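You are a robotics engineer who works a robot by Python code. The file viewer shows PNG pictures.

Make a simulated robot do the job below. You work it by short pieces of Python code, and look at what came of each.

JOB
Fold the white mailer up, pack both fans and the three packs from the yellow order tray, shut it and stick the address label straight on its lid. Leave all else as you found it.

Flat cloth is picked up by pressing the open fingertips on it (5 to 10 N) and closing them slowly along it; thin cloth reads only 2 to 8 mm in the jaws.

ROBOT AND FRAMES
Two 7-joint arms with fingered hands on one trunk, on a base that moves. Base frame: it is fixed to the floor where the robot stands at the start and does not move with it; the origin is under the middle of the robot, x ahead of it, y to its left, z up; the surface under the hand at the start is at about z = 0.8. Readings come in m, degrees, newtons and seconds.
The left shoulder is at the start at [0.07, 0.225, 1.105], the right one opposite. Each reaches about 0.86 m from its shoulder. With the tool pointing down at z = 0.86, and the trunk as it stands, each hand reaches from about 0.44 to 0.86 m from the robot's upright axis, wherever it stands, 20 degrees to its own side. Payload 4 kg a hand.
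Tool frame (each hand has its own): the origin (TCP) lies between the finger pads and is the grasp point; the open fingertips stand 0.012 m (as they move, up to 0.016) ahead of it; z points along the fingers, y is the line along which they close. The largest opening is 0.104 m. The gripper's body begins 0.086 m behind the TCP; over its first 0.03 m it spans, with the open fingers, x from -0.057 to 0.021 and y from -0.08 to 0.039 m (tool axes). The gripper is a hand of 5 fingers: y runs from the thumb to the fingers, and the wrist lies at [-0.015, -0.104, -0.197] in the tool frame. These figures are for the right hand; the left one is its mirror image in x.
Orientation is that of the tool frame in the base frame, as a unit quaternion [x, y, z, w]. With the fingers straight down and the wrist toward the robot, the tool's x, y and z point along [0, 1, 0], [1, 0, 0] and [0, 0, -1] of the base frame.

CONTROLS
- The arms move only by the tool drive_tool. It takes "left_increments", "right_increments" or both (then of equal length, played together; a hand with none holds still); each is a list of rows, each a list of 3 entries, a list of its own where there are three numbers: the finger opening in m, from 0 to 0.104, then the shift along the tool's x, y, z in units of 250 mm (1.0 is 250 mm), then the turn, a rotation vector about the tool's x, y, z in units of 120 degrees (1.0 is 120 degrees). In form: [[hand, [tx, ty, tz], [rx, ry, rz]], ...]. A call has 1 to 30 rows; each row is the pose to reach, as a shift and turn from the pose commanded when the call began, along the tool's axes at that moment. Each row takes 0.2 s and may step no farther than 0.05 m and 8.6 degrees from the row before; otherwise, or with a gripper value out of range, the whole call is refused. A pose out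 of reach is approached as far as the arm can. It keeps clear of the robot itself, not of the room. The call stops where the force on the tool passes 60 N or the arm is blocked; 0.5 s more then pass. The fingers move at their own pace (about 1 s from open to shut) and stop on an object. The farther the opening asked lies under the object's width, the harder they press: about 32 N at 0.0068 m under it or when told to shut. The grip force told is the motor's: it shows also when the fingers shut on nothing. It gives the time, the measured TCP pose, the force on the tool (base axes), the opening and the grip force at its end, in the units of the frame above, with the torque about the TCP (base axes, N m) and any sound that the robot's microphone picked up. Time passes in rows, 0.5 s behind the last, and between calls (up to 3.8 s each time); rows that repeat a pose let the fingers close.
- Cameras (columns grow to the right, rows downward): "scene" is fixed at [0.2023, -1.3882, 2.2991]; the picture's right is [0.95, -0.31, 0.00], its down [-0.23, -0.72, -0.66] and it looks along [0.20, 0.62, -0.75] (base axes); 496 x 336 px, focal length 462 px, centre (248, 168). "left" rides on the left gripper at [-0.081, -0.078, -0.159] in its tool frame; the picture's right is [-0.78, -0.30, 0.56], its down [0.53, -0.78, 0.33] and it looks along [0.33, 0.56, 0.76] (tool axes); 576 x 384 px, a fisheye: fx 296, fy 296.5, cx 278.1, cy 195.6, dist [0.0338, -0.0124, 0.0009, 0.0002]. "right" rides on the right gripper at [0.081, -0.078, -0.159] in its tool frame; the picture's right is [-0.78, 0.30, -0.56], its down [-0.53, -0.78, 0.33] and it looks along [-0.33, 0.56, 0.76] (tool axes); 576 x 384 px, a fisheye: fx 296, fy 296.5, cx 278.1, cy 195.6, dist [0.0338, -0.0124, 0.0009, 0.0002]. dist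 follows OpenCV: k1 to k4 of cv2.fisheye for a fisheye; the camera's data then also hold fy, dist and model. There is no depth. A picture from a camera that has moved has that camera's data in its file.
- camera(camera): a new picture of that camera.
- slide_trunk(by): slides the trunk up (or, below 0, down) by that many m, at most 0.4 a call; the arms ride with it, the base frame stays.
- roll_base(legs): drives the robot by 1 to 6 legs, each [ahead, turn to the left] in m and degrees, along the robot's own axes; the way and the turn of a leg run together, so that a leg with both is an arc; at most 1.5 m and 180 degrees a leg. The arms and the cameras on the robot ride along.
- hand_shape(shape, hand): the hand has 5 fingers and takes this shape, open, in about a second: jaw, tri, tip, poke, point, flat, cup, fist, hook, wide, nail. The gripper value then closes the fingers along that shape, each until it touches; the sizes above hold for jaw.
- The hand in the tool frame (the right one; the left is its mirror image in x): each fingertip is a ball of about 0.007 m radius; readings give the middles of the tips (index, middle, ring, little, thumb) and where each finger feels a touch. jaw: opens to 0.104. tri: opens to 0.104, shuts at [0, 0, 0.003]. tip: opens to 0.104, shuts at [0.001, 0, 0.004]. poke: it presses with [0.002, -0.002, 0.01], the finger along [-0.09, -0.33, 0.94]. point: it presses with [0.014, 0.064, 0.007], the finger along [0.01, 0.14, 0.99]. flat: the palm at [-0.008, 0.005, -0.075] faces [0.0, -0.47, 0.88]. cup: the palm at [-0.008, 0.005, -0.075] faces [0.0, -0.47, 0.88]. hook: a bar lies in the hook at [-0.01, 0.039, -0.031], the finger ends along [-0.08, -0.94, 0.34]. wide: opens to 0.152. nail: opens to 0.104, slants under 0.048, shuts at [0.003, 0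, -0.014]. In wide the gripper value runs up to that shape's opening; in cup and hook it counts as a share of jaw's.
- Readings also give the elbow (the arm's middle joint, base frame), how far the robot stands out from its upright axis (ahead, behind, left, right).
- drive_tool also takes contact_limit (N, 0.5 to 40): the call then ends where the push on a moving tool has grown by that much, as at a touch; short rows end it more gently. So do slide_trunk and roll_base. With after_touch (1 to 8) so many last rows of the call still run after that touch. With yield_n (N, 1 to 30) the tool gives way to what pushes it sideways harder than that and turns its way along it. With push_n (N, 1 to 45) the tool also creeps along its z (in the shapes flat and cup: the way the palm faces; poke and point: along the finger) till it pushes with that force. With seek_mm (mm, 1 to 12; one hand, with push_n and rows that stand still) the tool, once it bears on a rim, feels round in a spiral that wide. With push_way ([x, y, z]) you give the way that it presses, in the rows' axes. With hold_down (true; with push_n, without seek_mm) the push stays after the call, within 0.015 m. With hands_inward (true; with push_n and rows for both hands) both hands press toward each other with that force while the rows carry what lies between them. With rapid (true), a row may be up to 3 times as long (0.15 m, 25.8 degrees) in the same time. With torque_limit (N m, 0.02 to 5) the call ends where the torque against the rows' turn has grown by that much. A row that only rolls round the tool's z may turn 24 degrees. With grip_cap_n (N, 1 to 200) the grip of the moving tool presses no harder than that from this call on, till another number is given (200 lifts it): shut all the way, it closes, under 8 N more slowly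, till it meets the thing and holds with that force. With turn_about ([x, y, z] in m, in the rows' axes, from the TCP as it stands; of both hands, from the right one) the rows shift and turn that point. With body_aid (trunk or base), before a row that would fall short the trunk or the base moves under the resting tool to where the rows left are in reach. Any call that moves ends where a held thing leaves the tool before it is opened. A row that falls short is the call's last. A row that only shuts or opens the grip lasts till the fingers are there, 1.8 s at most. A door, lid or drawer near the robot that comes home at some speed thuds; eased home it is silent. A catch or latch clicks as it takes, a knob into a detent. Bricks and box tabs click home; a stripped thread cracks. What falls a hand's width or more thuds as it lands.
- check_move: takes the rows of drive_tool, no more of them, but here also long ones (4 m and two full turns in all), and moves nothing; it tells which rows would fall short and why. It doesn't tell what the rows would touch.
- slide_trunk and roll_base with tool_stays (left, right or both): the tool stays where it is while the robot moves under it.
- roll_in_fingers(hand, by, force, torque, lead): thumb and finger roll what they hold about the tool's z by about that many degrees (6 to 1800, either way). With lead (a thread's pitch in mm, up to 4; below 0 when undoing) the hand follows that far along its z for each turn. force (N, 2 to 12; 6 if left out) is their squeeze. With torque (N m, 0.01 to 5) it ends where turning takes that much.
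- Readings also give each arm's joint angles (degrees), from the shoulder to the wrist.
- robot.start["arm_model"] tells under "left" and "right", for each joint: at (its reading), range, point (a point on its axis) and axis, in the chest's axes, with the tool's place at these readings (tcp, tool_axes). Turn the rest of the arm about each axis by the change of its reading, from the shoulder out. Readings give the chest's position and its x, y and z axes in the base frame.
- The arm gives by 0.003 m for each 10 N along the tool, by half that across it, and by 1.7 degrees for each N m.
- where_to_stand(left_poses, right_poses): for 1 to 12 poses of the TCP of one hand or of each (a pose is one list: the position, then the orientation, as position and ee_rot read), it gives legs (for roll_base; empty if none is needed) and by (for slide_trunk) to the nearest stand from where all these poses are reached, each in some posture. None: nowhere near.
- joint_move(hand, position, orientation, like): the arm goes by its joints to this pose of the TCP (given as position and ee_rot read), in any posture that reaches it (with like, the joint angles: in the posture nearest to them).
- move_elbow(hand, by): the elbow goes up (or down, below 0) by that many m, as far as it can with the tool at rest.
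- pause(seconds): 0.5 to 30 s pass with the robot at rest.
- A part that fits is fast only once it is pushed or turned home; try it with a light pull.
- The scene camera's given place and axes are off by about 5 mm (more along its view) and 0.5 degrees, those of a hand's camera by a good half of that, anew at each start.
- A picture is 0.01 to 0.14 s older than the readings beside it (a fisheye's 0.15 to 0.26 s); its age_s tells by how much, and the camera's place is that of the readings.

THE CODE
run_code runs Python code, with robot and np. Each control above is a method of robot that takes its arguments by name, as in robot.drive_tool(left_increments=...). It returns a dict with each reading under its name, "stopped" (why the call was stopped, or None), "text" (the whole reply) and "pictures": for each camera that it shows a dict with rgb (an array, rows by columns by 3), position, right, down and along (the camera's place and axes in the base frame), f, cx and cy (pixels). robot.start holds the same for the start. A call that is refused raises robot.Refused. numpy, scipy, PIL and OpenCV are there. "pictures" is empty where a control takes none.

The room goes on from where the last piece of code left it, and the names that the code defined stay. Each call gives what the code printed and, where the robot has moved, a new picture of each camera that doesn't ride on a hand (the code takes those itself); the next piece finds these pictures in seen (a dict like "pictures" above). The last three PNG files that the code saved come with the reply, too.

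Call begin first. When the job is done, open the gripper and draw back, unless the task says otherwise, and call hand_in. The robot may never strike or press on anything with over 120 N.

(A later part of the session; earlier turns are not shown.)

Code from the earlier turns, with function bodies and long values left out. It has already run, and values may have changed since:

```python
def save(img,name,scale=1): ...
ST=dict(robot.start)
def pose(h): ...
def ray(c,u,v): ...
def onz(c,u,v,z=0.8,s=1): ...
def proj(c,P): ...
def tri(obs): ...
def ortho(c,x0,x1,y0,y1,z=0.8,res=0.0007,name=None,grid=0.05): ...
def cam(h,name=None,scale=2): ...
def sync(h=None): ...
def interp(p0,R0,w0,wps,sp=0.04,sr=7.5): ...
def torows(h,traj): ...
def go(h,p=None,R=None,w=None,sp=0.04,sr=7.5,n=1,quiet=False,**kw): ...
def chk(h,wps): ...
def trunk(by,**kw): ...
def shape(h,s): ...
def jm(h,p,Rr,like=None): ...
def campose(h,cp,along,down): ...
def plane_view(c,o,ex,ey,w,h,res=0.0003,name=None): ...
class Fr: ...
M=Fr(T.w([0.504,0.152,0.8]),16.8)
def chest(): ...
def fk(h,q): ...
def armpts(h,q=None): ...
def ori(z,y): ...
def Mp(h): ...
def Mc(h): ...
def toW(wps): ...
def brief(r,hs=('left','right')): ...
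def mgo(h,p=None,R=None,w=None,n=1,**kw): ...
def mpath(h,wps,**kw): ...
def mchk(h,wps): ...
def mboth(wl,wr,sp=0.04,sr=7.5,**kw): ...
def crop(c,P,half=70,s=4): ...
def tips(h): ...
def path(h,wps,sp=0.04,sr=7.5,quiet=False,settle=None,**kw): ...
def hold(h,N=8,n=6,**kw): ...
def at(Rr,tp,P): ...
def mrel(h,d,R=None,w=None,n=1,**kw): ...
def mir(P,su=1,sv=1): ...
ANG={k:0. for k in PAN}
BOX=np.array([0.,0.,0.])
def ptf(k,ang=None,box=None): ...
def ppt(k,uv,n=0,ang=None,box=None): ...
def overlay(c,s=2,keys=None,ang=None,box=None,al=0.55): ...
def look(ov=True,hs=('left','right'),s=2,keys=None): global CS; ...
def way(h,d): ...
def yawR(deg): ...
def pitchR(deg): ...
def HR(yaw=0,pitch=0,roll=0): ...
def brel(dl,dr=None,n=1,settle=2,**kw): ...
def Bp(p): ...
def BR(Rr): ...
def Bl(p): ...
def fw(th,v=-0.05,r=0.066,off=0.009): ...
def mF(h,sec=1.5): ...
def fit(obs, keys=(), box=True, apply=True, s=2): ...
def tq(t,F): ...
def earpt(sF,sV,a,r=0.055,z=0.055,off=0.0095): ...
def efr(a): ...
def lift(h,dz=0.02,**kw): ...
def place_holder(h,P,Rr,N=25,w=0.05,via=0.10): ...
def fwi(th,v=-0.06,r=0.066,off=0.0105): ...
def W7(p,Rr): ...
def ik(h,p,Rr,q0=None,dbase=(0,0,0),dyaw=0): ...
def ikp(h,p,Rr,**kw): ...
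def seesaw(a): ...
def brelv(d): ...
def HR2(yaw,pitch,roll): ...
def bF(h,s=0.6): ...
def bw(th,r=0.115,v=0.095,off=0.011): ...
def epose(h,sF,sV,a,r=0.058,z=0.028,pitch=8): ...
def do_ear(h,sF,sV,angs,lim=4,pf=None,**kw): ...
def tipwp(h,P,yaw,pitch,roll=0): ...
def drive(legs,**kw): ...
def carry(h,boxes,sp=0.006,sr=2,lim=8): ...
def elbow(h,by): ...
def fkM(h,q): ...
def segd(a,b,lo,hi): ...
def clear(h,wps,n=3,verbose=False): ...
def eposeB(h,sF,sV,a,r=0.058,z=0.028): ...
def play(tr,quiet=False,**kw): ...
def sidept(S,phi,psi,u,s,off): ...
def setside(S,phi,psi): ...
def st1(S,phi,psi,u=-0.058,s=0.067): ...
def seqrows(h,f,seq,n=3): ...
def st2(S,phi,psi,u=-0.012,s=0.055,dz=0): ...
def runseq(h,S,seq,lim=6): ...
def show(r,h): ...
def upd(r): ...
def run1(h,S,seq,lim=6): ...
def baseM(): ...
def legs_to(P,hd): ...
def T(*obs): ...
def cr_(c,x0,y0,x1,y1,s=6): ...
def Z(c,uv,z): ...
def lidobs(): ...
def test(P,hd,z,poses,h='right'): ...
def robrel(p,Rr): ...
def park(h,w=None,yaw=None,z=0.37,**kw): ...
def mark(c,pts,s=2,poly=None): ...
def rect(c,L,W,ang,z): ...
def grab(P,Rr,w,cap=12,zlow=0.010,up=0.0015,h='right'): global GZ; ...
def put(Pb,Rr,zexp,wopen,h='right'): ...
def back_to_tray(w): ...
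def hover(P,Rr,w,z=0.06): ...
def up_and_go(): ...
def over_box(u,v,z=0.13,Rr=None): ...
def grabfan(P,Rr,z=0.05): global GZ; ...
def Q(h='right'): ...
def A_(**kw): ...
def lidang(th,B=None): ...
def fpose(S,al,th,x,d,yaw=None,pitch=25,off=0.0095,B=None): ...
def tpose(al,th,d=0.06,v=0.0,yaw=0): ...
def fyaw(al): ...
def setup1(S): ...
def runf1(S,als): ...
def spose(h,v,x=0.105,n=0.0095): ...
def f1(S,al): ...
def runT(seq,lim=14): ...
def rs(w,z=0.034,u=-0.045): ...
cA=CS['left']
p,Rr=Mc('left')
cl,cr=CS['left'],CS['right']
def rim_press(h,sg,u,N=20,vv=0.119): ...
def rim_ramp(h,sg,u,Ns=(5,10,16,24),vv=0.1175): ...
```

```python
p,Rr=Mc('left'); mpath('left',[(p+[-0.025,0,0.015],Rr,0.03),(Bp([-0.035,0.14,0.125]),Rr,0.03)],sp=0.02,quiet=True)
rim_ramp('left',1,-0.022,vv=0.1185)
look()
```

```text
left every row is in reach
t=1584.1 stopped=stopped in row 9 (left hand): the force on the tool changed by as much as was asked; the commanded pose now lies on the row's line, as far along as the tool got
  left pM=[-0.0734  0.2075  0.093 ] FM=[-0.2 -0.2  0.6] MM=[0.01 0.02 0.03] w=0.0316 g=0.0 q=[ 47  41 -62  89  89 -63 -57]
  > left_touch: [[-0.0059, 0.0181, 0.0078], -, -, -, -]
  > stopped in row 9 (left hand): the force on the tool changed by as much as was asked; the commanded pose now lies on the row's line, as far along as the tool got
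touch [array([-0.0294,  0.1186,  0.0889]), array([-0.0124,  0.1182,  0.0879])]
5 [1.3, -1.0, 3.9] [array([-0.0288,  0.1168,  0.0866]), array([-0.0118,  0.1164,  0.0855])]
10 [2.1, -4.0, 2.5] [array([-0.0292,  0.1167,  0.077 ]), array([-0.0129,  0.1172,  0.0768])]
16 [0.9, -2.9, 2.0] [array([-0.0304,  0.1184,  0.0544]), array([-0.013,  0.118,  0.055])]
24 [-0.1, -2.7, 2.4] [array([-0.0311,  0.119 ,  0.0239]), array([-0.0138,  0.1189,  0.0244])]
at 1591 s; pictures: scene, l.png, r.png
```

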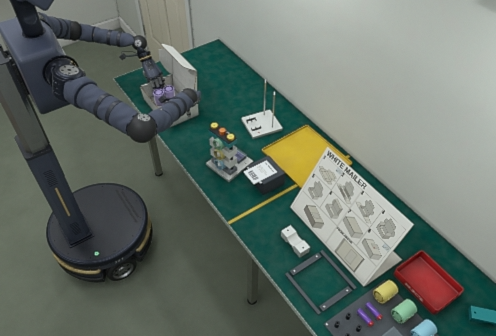

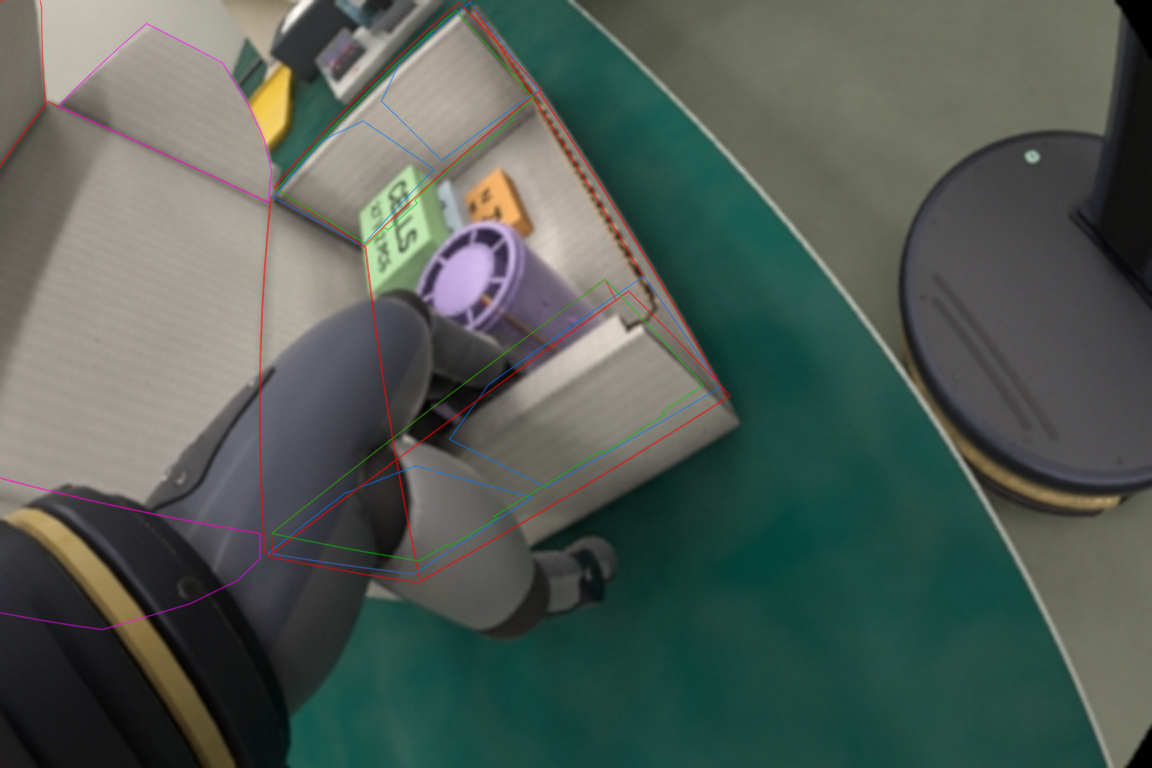

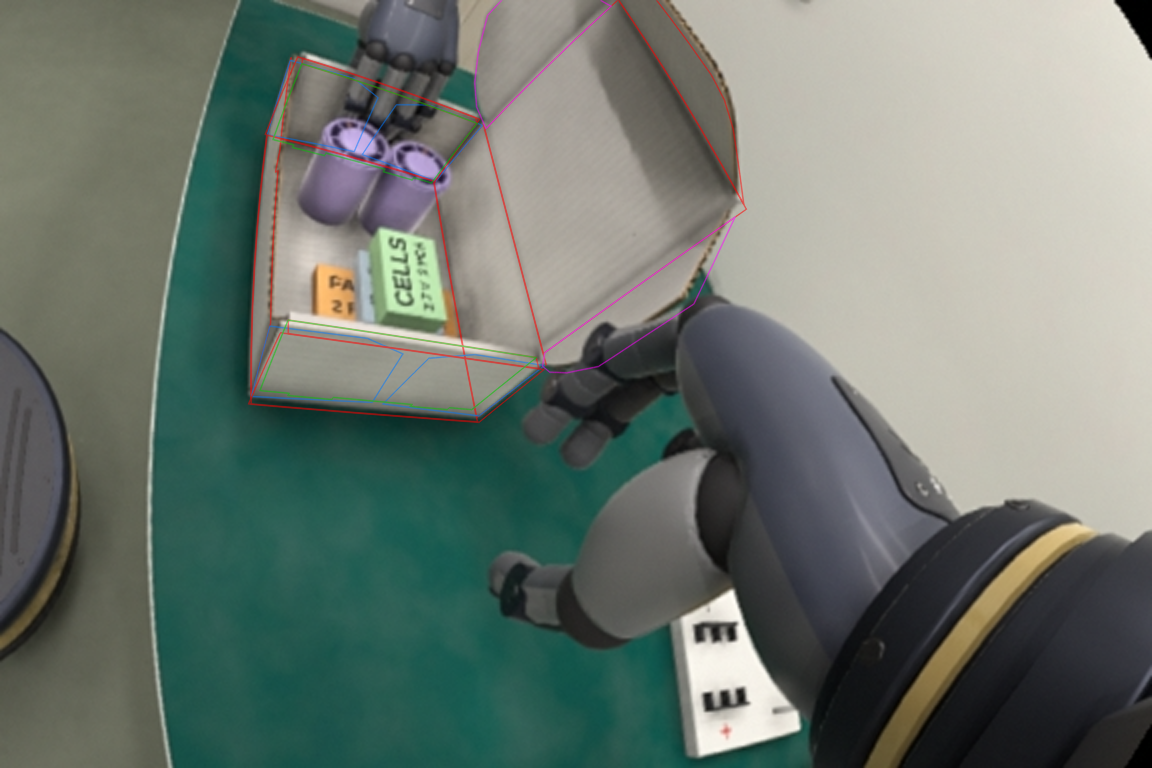

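```python
p,Rr=Mc('left'); print(Bl(p))
r=mpath('left',[(p+[0,-0.0095,0.012],Rr,0.0,6)],quiet=True,grip_cap_n=10); mgo('left',None,None,0.0,n=3,quiet=True)
t=np.array([Bl(x) for x in tips('left')]); vc=(t[:3,1].mean()+t[4,1])/2; print(t.round(4),vc,ST['left_width'],bF('left'))
for i in range(2): mgo('left',None,None,0.03,n=4,quiet=True)
sync('left'); p,Rr=Mc('left'); mpath('left',[(np.array([p[0],p[1],0.115]),Rr,0.03)],sp=0.012,quiet=True,contact_limit=5)
BOX[1]+=vc-0.1205
def rim_ramp(h,sg,u,Ns=(5,10,16,22),vv=0.119):
    Rr=BR(HR(-90 if h=='left' else 90)); w=0.03
    ft=np.array(ST[h+'_fingertips'])[:2].mean(0)
    P=Bp([u,sg*vv,0.093]); p=at(Rr,ft,P)
    wps=[(p+[0,0,0.012],Rr,w,3),(p+[0,0,-0.006],Rr,w)]
    if not mchk(h,wps): return
    mpath(h,wps[:1],sp=0.015,quiet=True); ft=np.array(ST[h+'_fingertips'])[:2].mean(0); p=at(Rr,ft,P)
    mpath(h,[(p+[0,0,0.008],Rr,w,2),(p+[0,0,-0.004],Rr,w)],sp=0.002,quiet=True,contact_limit=3)
    print('touch',[Bl(t).round(4) for t in tips(h)[:2]],ST[h+'_touch'])
    for N in Ns:
        if tips(h)[:2,2].mean()<0.0885: print('slipping'); break
        r=upd(robot.drive_tool(**{h+'_increments':[[w,[0,0,0],[0,0,0]]]*6},push_n=N)); sync(h); print(N,r[h+'_force'],[Bl(t).round(4) for t in tips(h)[:2]])
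    lift(h,0.02)
rim_ramp('left',1,-0.022)
look()
```

```text
[-0.0234  0.1415  0.0372]
[[-0.0315  0.1168  0.0463]
 [-0.0148  0.116   0.0479]
 [ 0.0022  0.1172  0.0501]
 [ 0.0177  0.1159  0.0627]
 [-0.0264  0.1381  0.0486]] 0.1273704197703467 0.0121 [-0.6  0.9  0.1]
left every row is in reach
  dev left [ 0.0016 -0.0016  0.004 ] 0.6 deg
t=1605.1 stopped=stopped in row 8 (left hand): the force on the tool changed by as much as was asked; the commanded pose now lies on the row's line, as far along as the tool got
  left pM=[-0.0728  0.2127  0.097 ] FM=[0.9 0.3 0.8] MM=[-0.01  0.02  0.01] w=0.0297 g=0.1 q=[ 46  41 -60  89  89 -65 -58]
  > left_touch: [[-0.0098, 0.021, 0.0117], -, -, -, -]
  > stopped in row 8 (left hand): the force on the tool changed by as much as was asked; the commanded pose now lies on the row's line, as far along as the tool got
touch [array([-0.0292,  0.1182,  0.0924]), array([-0.0129,  0.1168,  0.0929])] [[-0.0098, 0.021, 0.0117], None, None, None, None]
5 [-0.5, 1.5, 5.5] [array([-0.029 ,  0.1175,  0.0929]), array([-0.0125,  0.1171,  0.0924])]
10 [-1.4, -0.3, 8.5] [array([-0.0278,  0.117 ,  0.0941]), array([-0.0114,  0.1163,  0.0923])]
16 [-1.9, 0.0, 16.4] [array([-0.0293,  0.1177,  0.093 ]), array([-0.0134,  0.1159,  0.093 ])]
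22 [-3.1, 2.1, 22.6] [array([-0.0285,  0.1175,  0.0927]), array([-0.0114,  0.1165,  0.0932])]
  dev left [-0.0007  0.0022 -0.012 ] 1.0 deg
at 1612 s; pictures: scene, l.png, r.png
```

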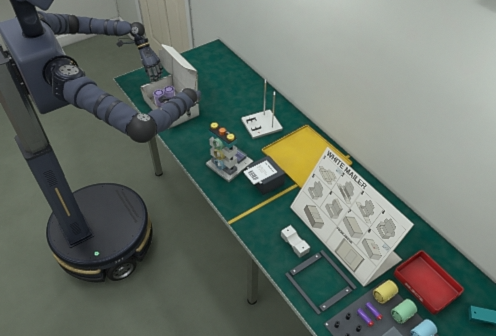

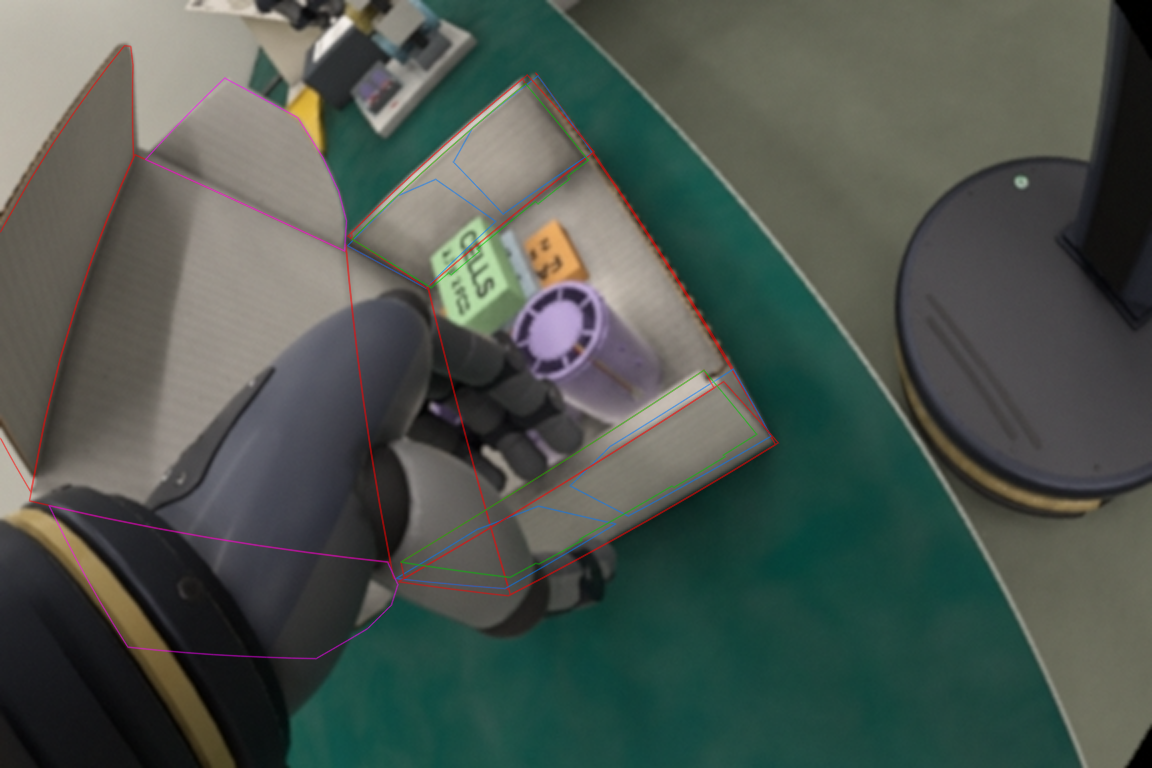

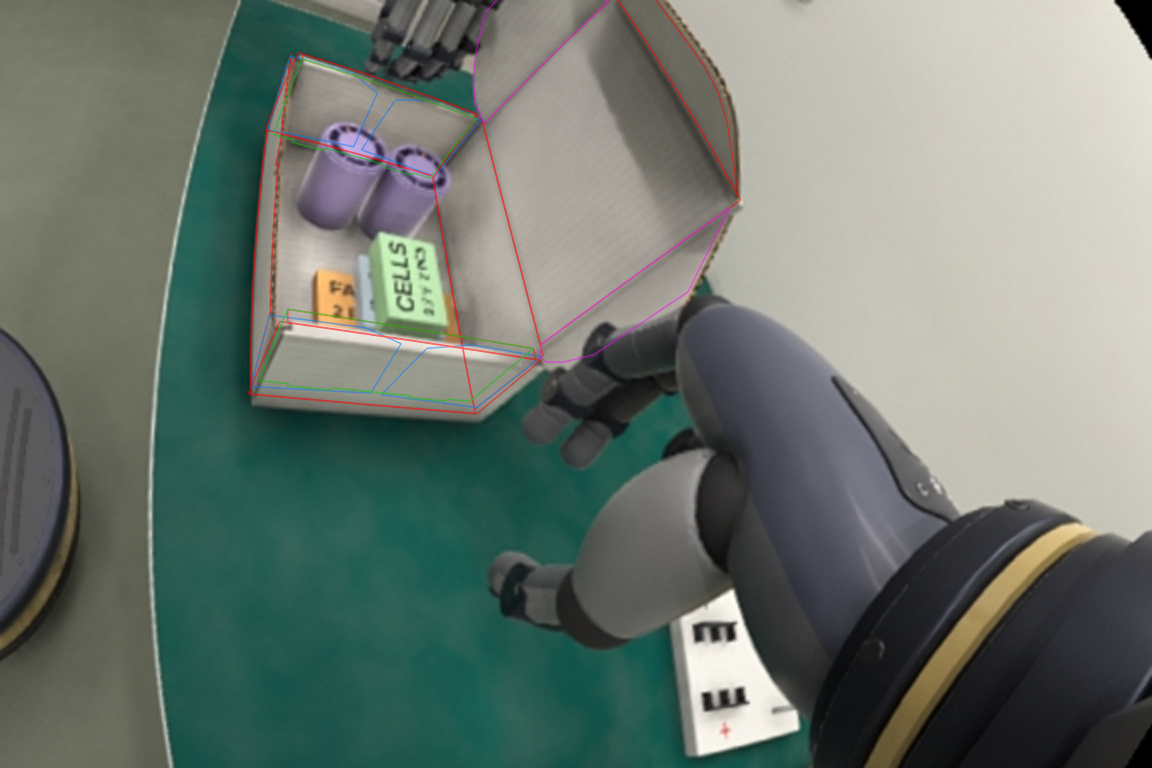

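```python
BOX[1]=0.0712; ANG['tuck']=65
mpath('left',[(Bp([-0.05,0.23,0.2]),BR(HR(-70,10)),0.03)],sp=0.025,quiet=True)
mpath('right',[(Bp([-0.05,-0.23,0.2]),BR(HR(70,10)),0.03)],sp=0.025,quiet=True)
shape('left','point'); shape('right','point')
drive([[0.055,0]])
look()
```

```text
left point [[-0.0134, 0.0636, -0.0008], [0.0097, -0.0074, -0.0514], [0.0244, -0.0104, -0.0597], [0.0382, -0.0099, -0.0588], [-0.019, 0.0327, -0.027]] 0.0
right point [[0.0141, 0.0667, -0.0014], [-0.0093, -0.0073, -0.0553], [-0.0247, -0.0109, -0.0563], [-0.0376, -0.0104, -0.0609], [0.0193, 0.0338, -0.028]] 0.0
t=1619.8 stopped=None
  left pM=[-0.0436  0.3001  0.1991] FM=[-0.  -0.7  0.5] MM=[ 0.01 -0.   -0.04] w=0.0959 g=0.0 q=[ 36  66 -46 109 101 -53 -46]
  right pM=[-0.0437 -0.1566  0.1986] FM=[0.1 0.6 0. ] MM=[0.02 0.01 0.01] w=0.0000 g=0.0 q=[ 73  71 -91 108 117 -40 -54]
base in M [-0.5144  0.0724] -0.4
at 1620 s; pictures: scene, l.png, r.png
```

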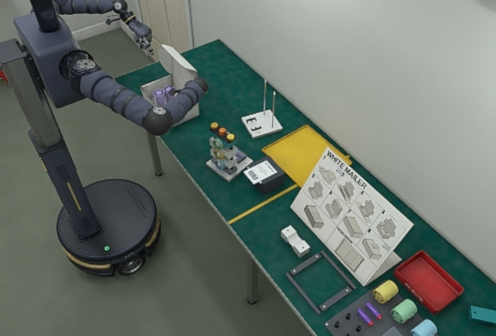

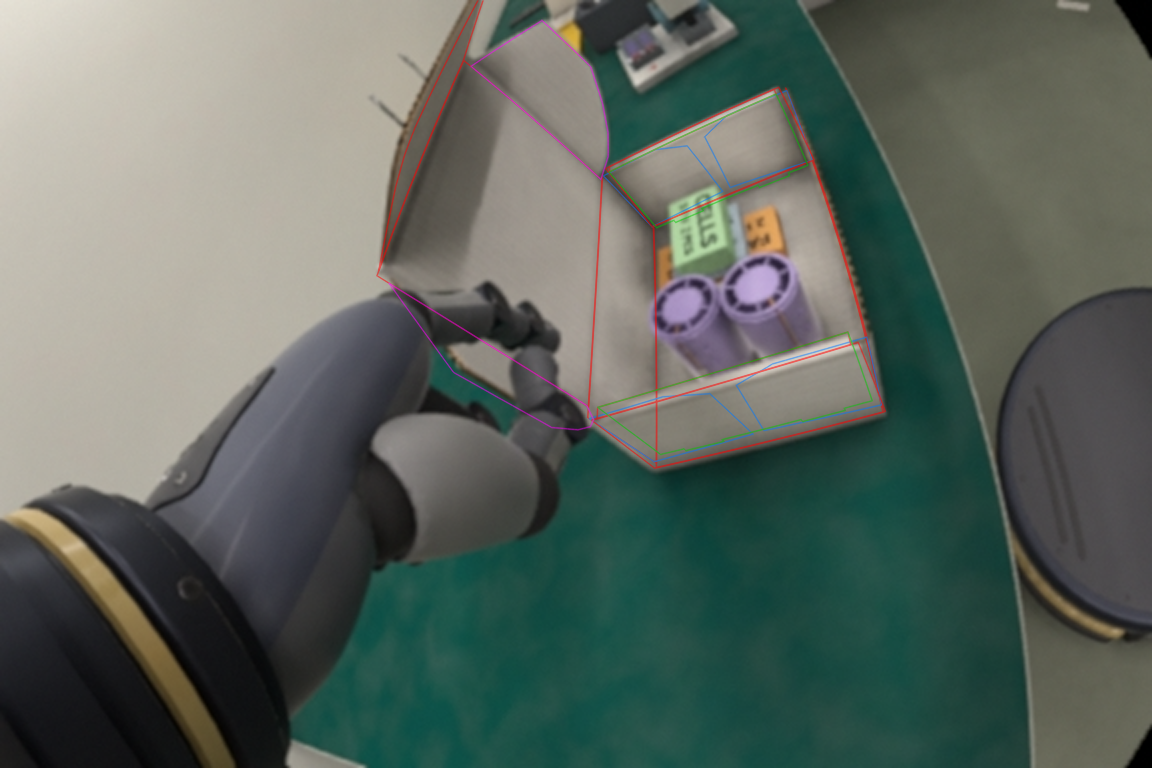

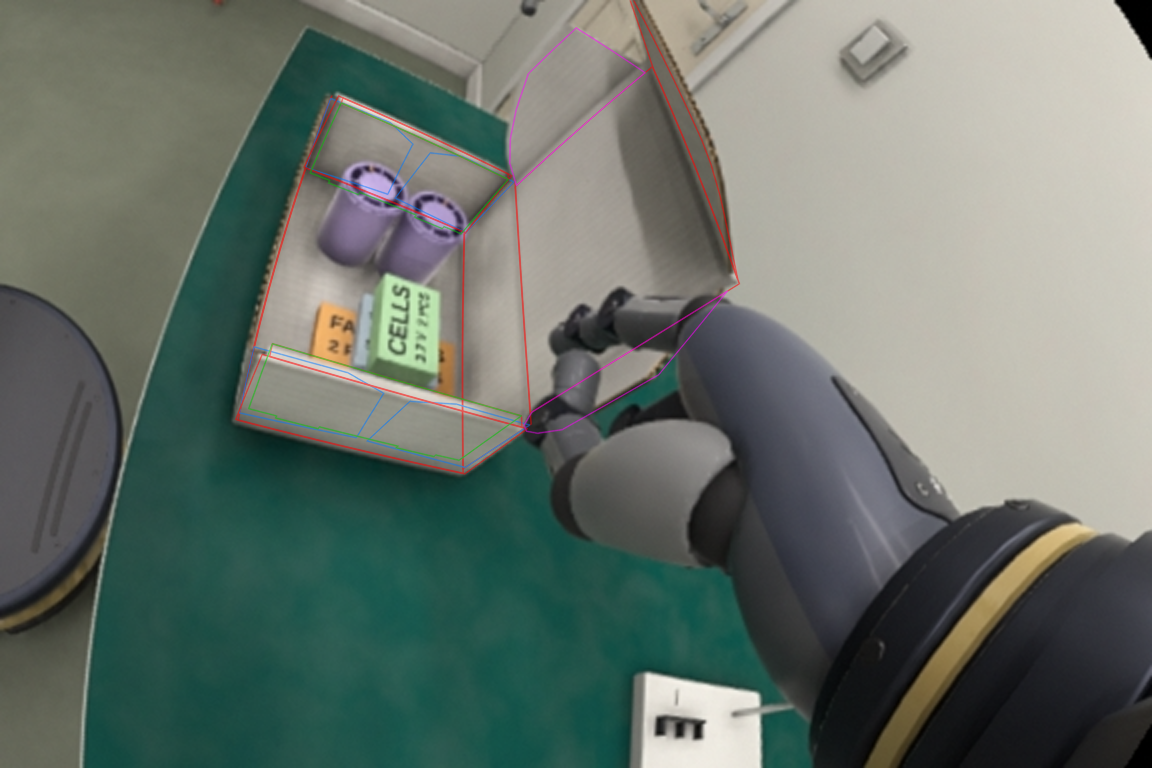

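```python
def cp(S,al,th,d,x=0.115):
    return fpose(S,al,th,x,d,yaw=np.interp(al,[25,60,90],[88,85,78]),pitch=18,off=0.0085)
SC=[(25,96,0.046),(45,95,0.044),(65,92,0.036),(80,90,0.03),(88,88,0.028),(91,76,0.028),(93,62,0.028),(95,49,0.028),(96,36,0.028)]
oks=[]
for h,S,sg in (('left','L',1),('right','R',-1)):
    p,Rr=cp(S,*SC[0]); wp=[(p+[0,sg*0.04,0.02],Rr,None)]+[(*cp(S,*s),None) for s in SC]
    oks.append(mchk(h,wp) and clear(h,wp)>0.015)
def runC(seq,lim=9,n=4):
    for a,b_ in zip(seq[:-1],seq[1:]):
        ss=[np.array(a)*(1-t)+np.array(b_)*t for t in np.linspace(0,1,n+1)[1:]]
        r=mboth([(*cp('L',*s),None,2) for s in ss],[(*cp('R',*s),None,2) for s in ss],sp=0.02,sr=4,quiet=True,contact_limit=lim)
        r2=upd(robot.pause(seconds=0.6))
        print(b_,[yawR(-BOX[2]).apply(M.R.inv().apply(r2[h+'_mean force'] if h+'_mean force' in r2 else r2[h+'_force'])).round(1) for h in('left','right')],[Bl(tips(h)[0]).round(4) for h in ('left','right')])
        ANG['fL']=ANG['fR']=b_[0]; ANG['lid']=lidang(b_[1])
        if r['stopped']: return False
    return True
if all(oks):
    pl,Rl=cp('L',*SC[0]); pr,Rr=cp('R',*SC[0])
    mboth([(pl+[0,0.04,0.02],Rl,None)],[(pr+[0,-0.04,0.02],Rr,None)],sp=0.02,sr=5,quiet=True)
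    mboth([(pl,Rl,None)],[(pr,Rr,None)],sp=0.008,quiet=True,contact_limit=4)
    runC(SC[:5])
look()
```

```text
left every row is in reach
left clearance {'tower': (np.float64(0.585), array([-0.07,  0.25,  0.11])), 'rod1': (np.float64(0.541), array([0.01, 0.25, 0.18])), 'rod2': (np.float64(0.615), array([0.01, 0.25, 0.18])), 'board': (np.float64(0.959), array([-0.02,  0.25,  0.17])), 'printer': (np.float64(0.741), array([-0.07,  0.25,  0.11]))}
right every row is in reach
right clearance {'tower': (np.float64(0.039), array([-0.07, -0.11,  0.11])), 'rod1': (np.float64(0.175), array([ 0.05, -0.19,  0.2 ])), 'rod2': (np.float64(0.175), array([ 0.05, -0.19,  0.2 ])), 'board': (np.float64(0.333), array([ 0.05, -0.19,  0.2 ])), 'printer': (np.float64(0.241), array([-0.07, -0.11,  0.11]))}
(45, 95, 0.044) [array([ 0.4,  1.2, -0.1]), array([ 0.3, -0.3,  0.3])] [array([0.0703, 0.1485, 0.1968]), array([ 0.0704, -0.1495,  0.1984])]
(65, 92, 0.036) [array([0.7, 2.8, 0.6]), array([ 0.5, -2.7,  0.2])] [array([0.0612, 0.1366, 0.1958]), array([ 0.0589, -0.1369,  0.1982])]
(80, 90, 0.03) [array([0.3, 4.6, 0.6]), array([ 0.6, -4.1,  0.2])] [array([0.0571, 0.1261, 0.1958]), array([ 0.0564, -0.1267,  0.1997])]
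(88, 88, 0.028) [array([ 0.2,  3.8, -0.2]), array([ 0.7, -3.7,  0.6])] [array([0.0527, 0.1212, 0.195 ]), array([ 0.0535, -0.1222,  0.196 ])]
at 1636 s; pictures: scene, l.png, r.png
```

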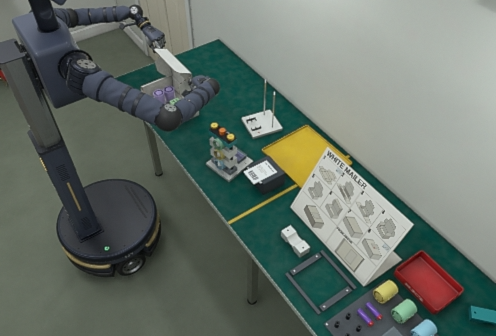

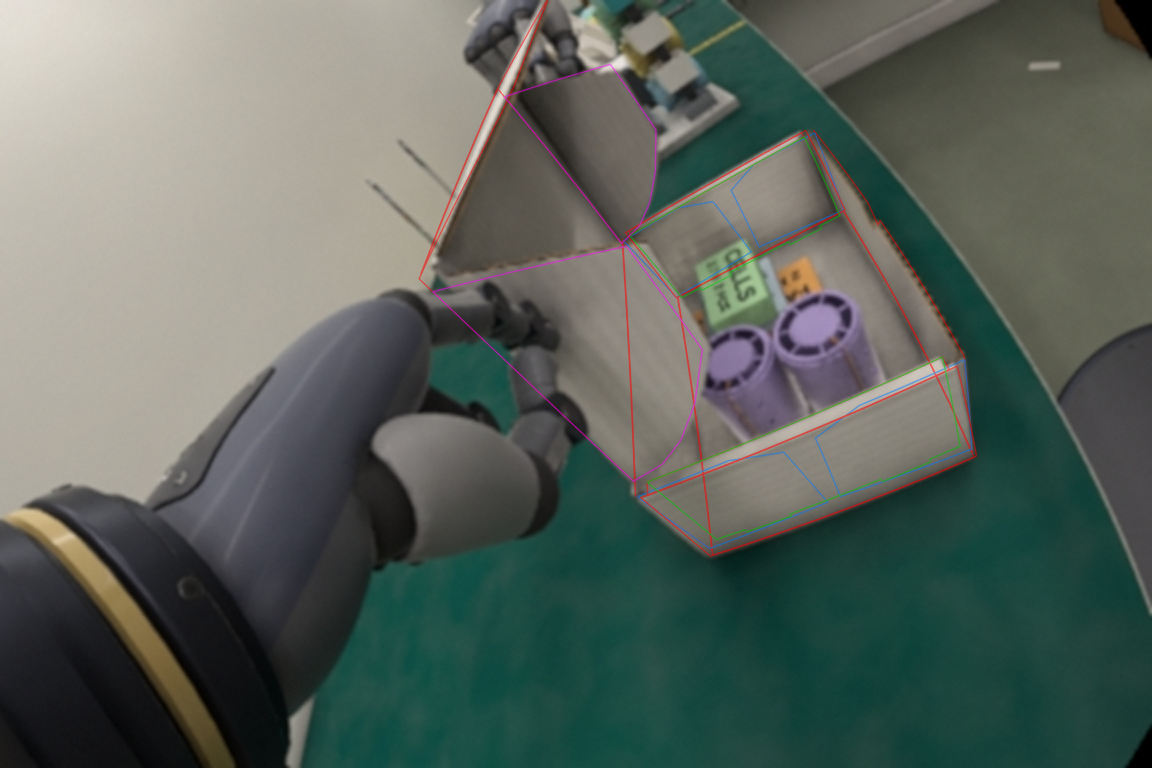

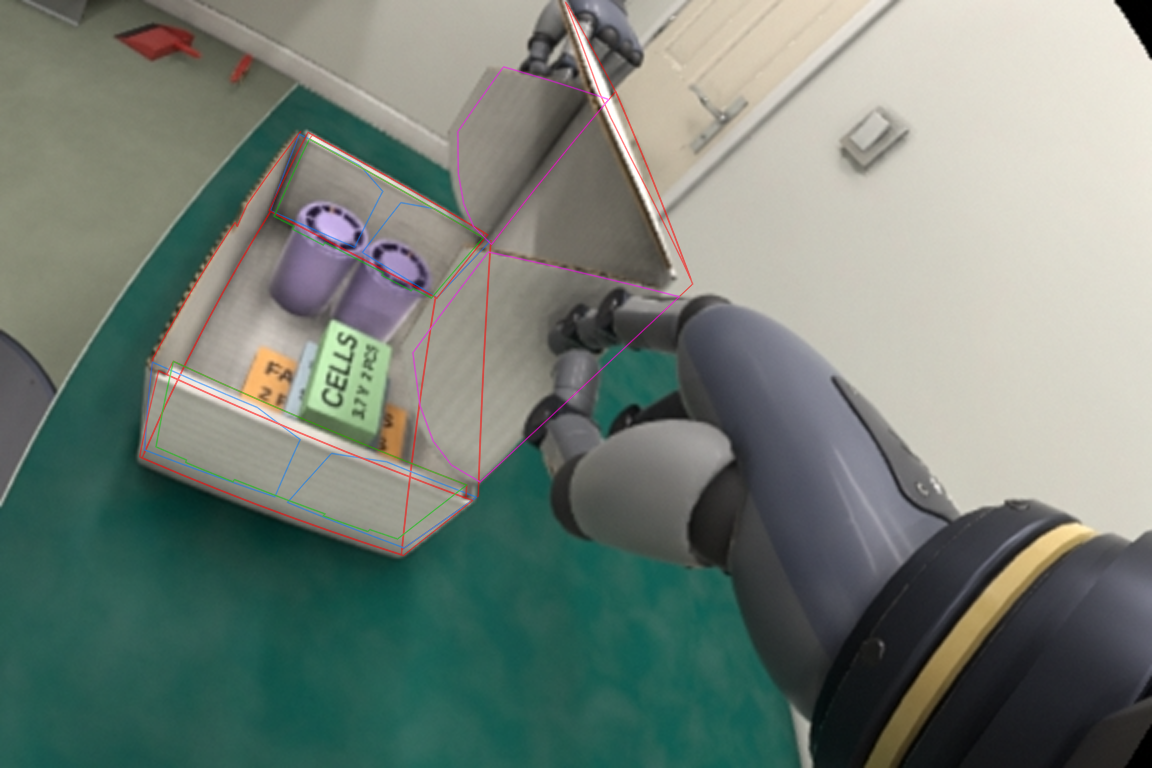

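```python
cl,cr=CS['left'],CS['right']
fit([(cl,'fL',(0.309,0.1125),(443,277)),(cl,'fL',(0.286,0.1845),(645,243)),(cl,'fL',(0.228,0.1845),(710,350)),(cl,'fR',(0.286,-0.1845),(614,64)),(cl,'fR',(0.228,-0.1845),(659,131)),
(cr,'fR',(0.309,-0.1125),(668,287)),(cr,'fR',(0.286,-0.1845),(478,247)),(cr,'fR',(0.228,-0.1845),(412,350)),(cr,'fL',(0.286,0.1845),(490,67)),(cr,'fL',(0.228,0.1845),(447,132))],keys=('lid','fL','fR'),box=False)
save(overlay(cl),'l.png'); save(overlay(cr),'r.png')
print([Bl(ppt('f'+S,(0.25,sg*0.1845))).round(4) for S,sg in (('L',1),('R',-1))], ST['left_touch'],ST['right_touch'])
```

```text
box [-0.049   0.0712  0.2311] {'lid': np.float64(8.2), 'fL': np.float64(88.8), 'fR': np.float64(90.2)} res [-0.  8. -3.  1.  0. -1.  4.  1.  2.  1.  0.  3. -5. -1. -7. -1.  5. -1.  5.  1.]
[array([0.0077, 0.114 , 0.1657]), array([ 0.0076, -0.1122,  0.1657])] [[-0.0196, 0.0679, 0.0054], None, None, None, None] [[0.0157, 0.0686, 0.0045], None, None, None, None]
at 1636 s; pictures: l.png, r.png
```

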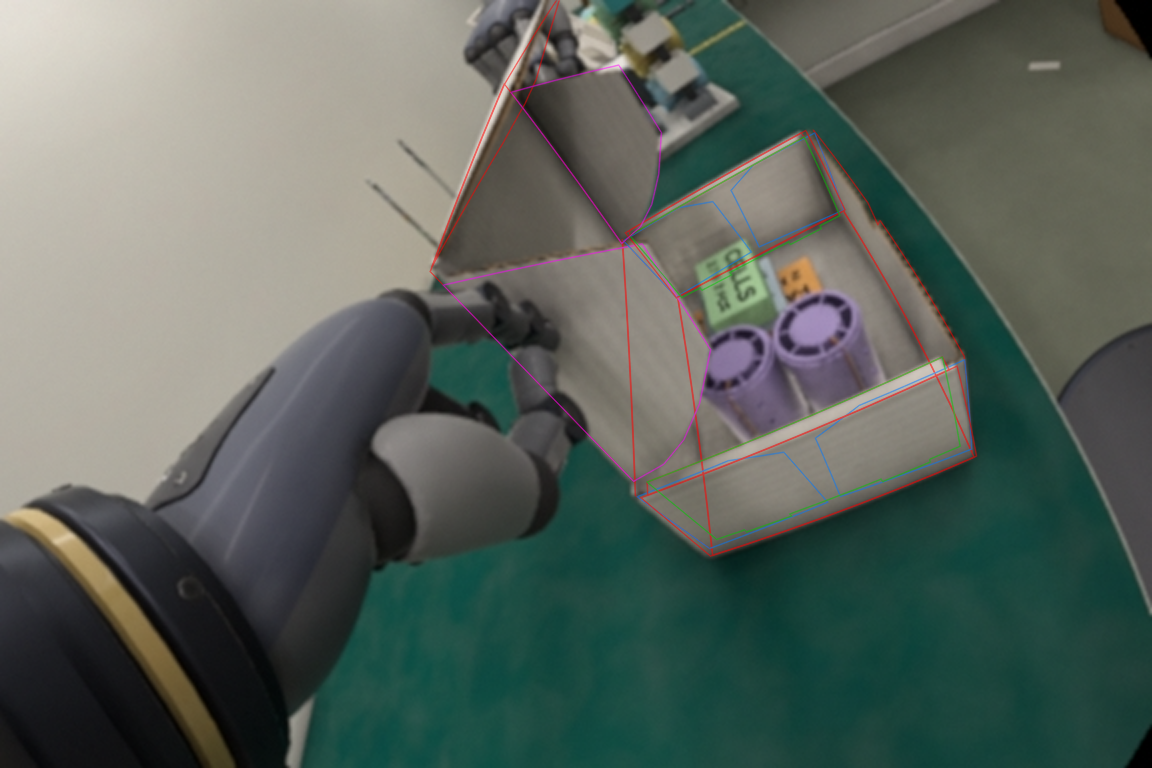

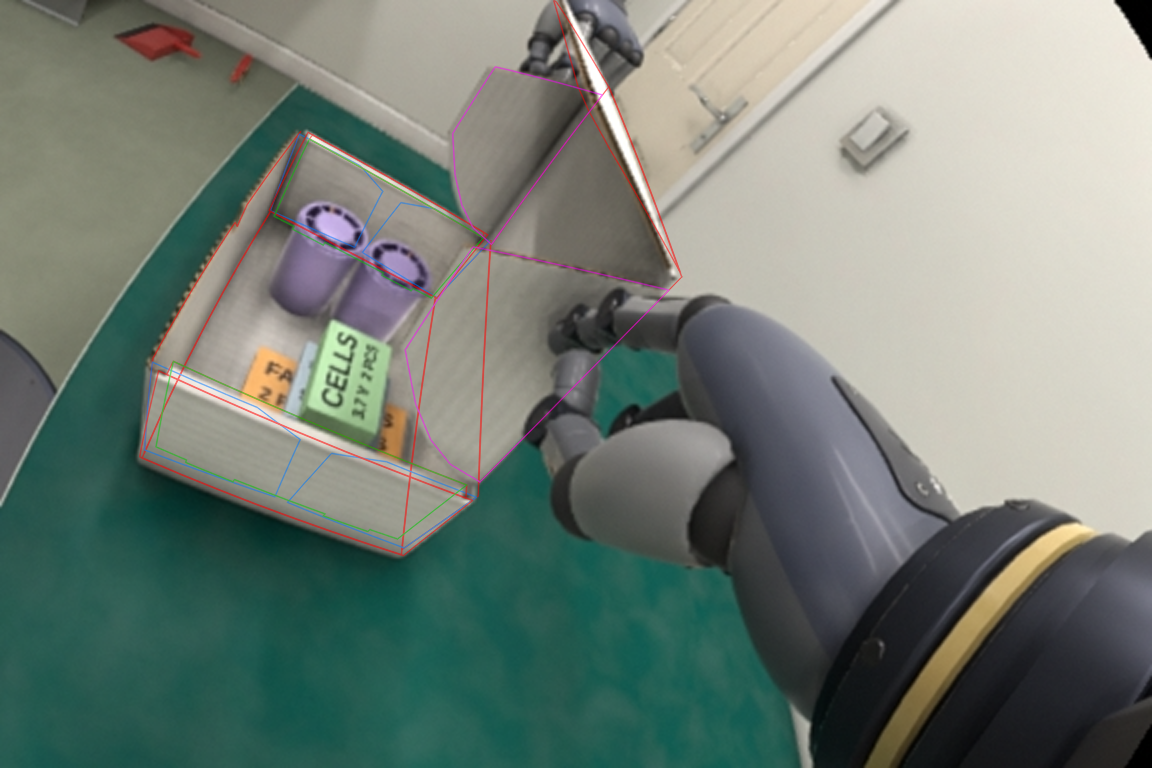

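```python
ok=runC([(88,88,0.028),(92,76,0.028),(94,62,0.028)])
look()
```

```text
dev right [-0.     -0.0023  0.0037] 0.3 deg
(92, 76, 0.028) [array([0.7, 4.2, 1.4]), array([ 0.3, -4. ,  1.4])] [array([0.0298, 0.1195, 0.1875]), array([ 0.0295, -0.1223,  0.1899])]
(94, 62, 0.028) [array([0.1, 0.8, 0.5]), array([ 0. , -0.7,  0.2])] [array([0.0075, 0.1169, 0.169 ]), array([ 0.0064, -0.1197,  0.1713])]
at 1641 s; pictures: scene, l.png, r.png
```

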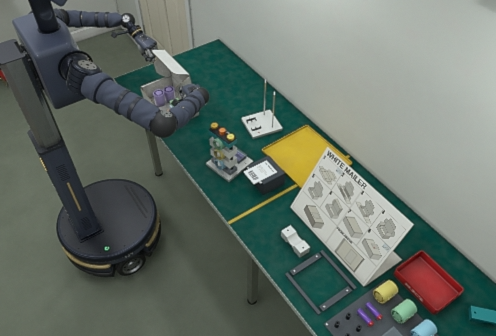

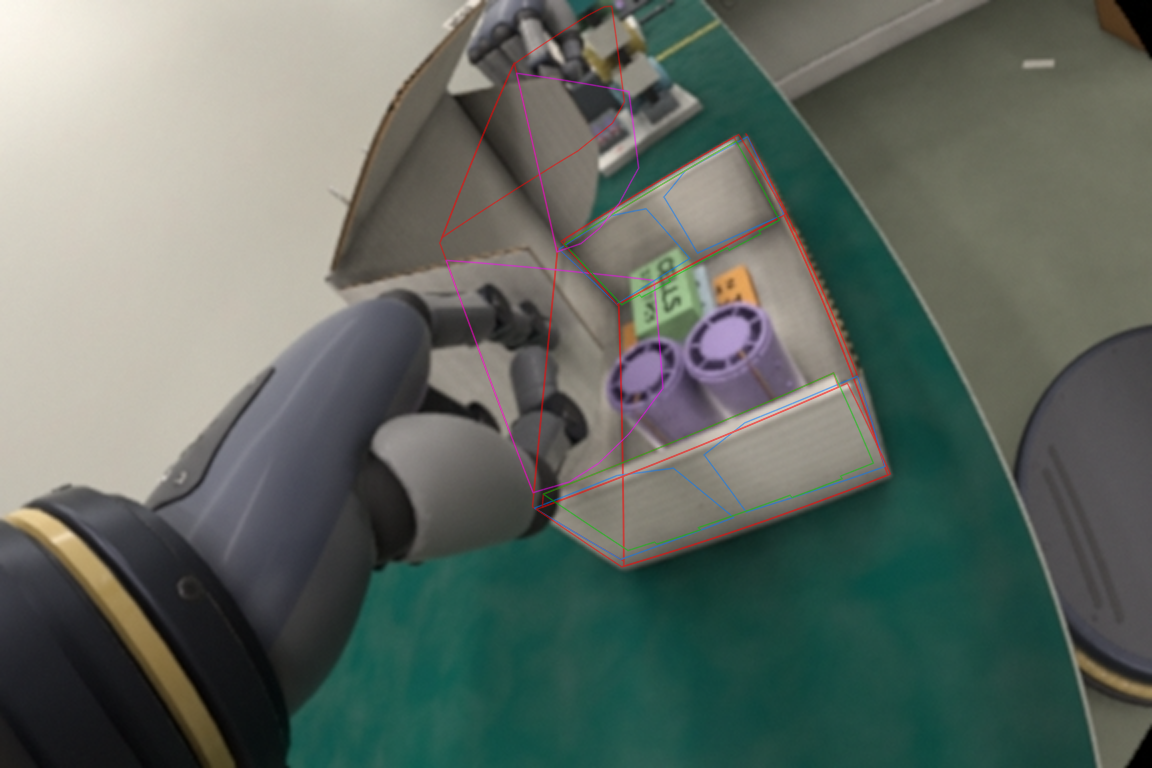

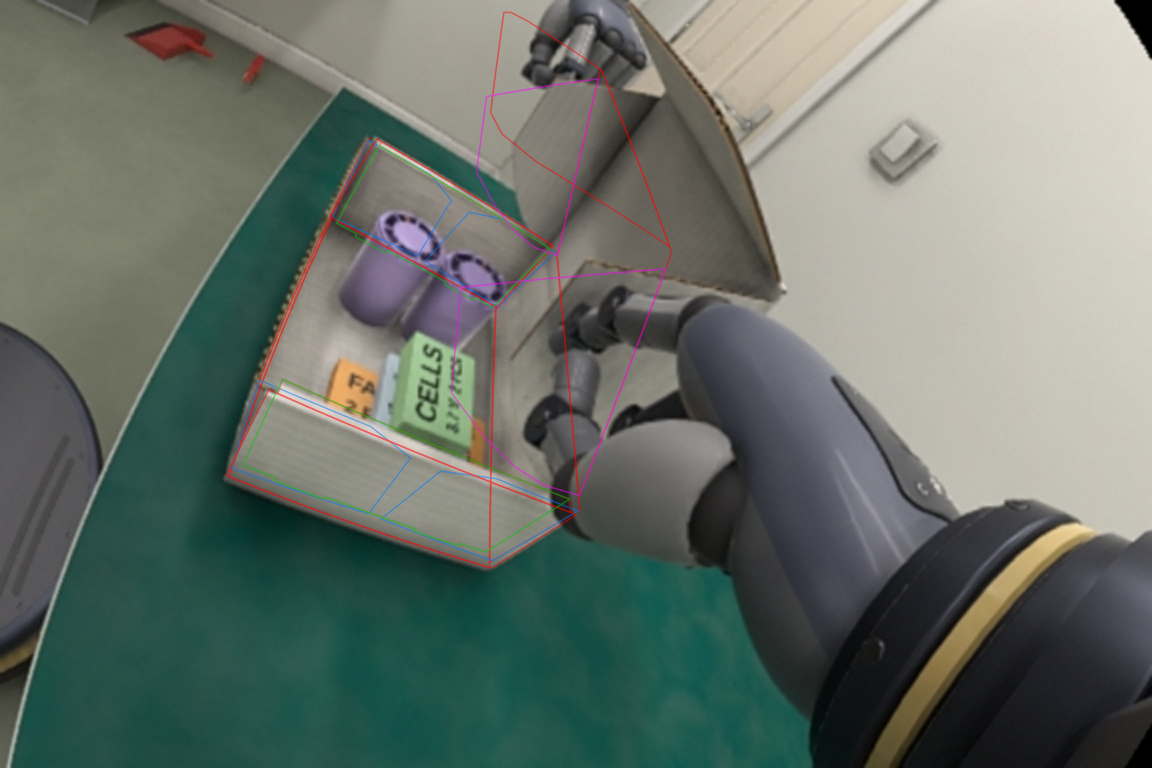

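```python
cl,cr=CS['left'],CS['right']
ANG['lid']=9
fit([(cl,'lid',(0.3165,0.1125),(327,282)),(cl,'lid',(0.3165,-0.1125),(450,92)),(cl,'fL',(0.286,0.1845),(528,247)),(cl,'fR',(0.286,-0.1845),(560,80)),(cr,'lid',(0.3165,-0.1125),(786,291)),(cr,'fR',(0.286,-0.1845),(588,261)),(cr,'fR',(0.228,-0.1845),(511,359)),(cr,'fL',(0.286,0.1845),(553,83))],keys=('lid','fL','fR'),box=False)
def lidco(P):
    Rm,t=ptf('lid'); q=Rm.T@(np.array(P)-t); return np.array([q[0]-0.1595,q[1],q[2]]).round(4)
print(lidco(tips('left')[0]),lidco(tips('right')[0]),ST['left_touch'],ST['right_touch'])
save(overlay(cl),'l.png'); save(overlay(cr),'r.png')
```

```text
box [-0.049   0.0712  0.2311] {'lid': np.float64(13.5), 'fL': np.float64(98.5), 'fR': np.float64(97.0)} res [-1. -1. -4. -4. -1.  2. -2. -1. -3. -1. -3. -1.  4.  2.  3.  3.]
[0.1001 0.1169 0.0628] [ 0.1026 -0.1197  0.0635] [[-0.0125, 0.0716, 0.0049], None, None, None, None] [[0.0178, 0.0682, 0.0056], None, None, None, None]
at 1641 s; pictures: l.png, r.png
```

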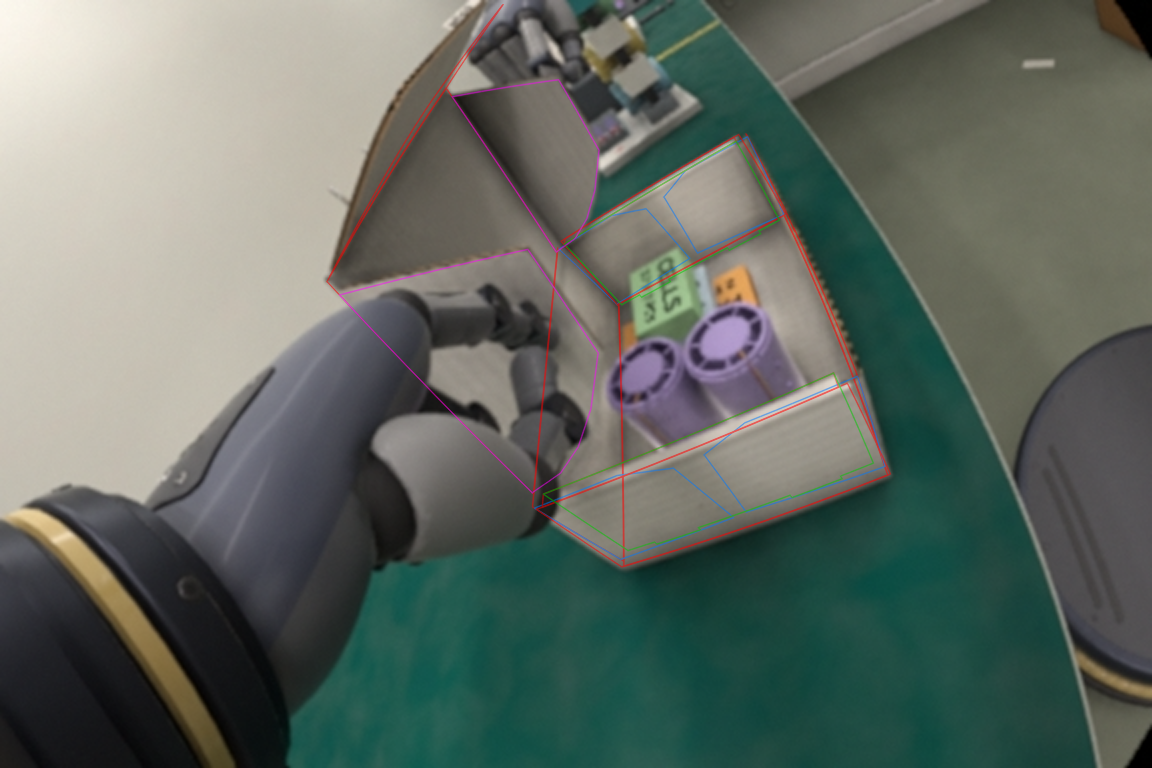

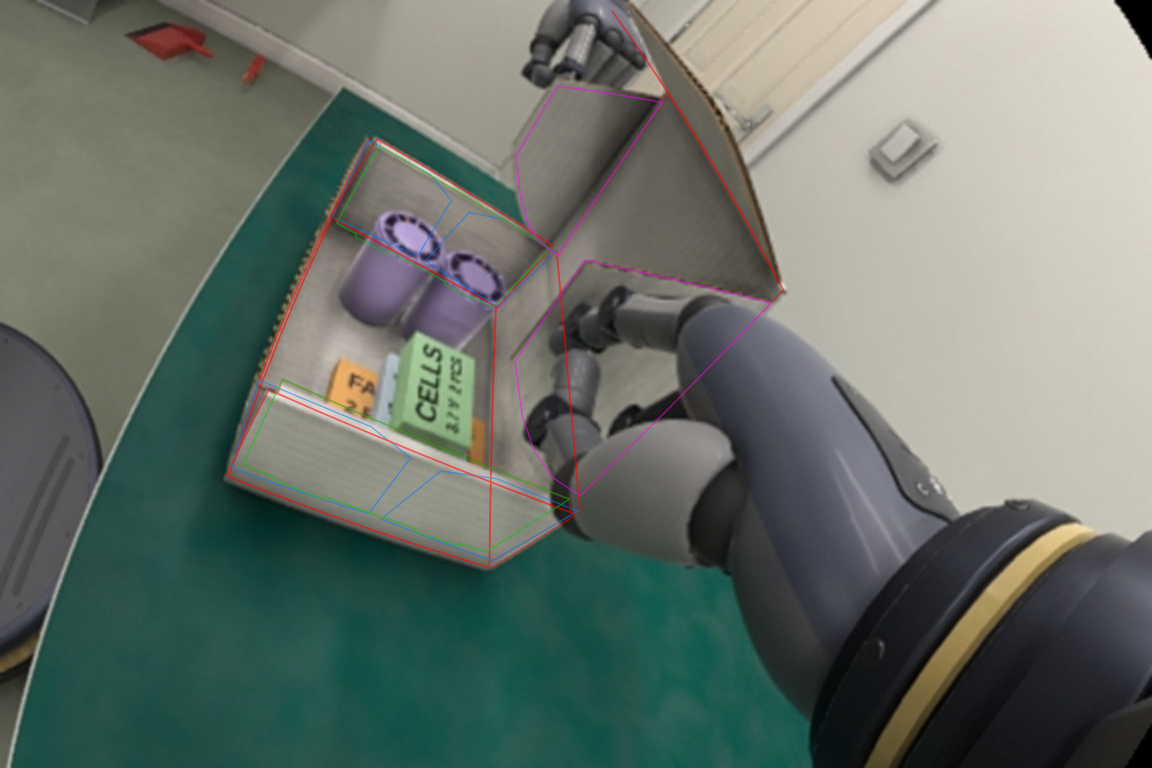

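```python
pl,Rl=Mc('left'); pr,Rr=Mc('right')
mboth([(pl+[0,0.035,0],Rl,None)],[(pr+[0,-0.035,0],Rr,None)],sp=0.006,quiet=True)
ANG['fL']=ANG['fR']=82; ANG['lid']=12
look()
```

```text
at 1643 s; pictures: scene, l.png, r.png
```

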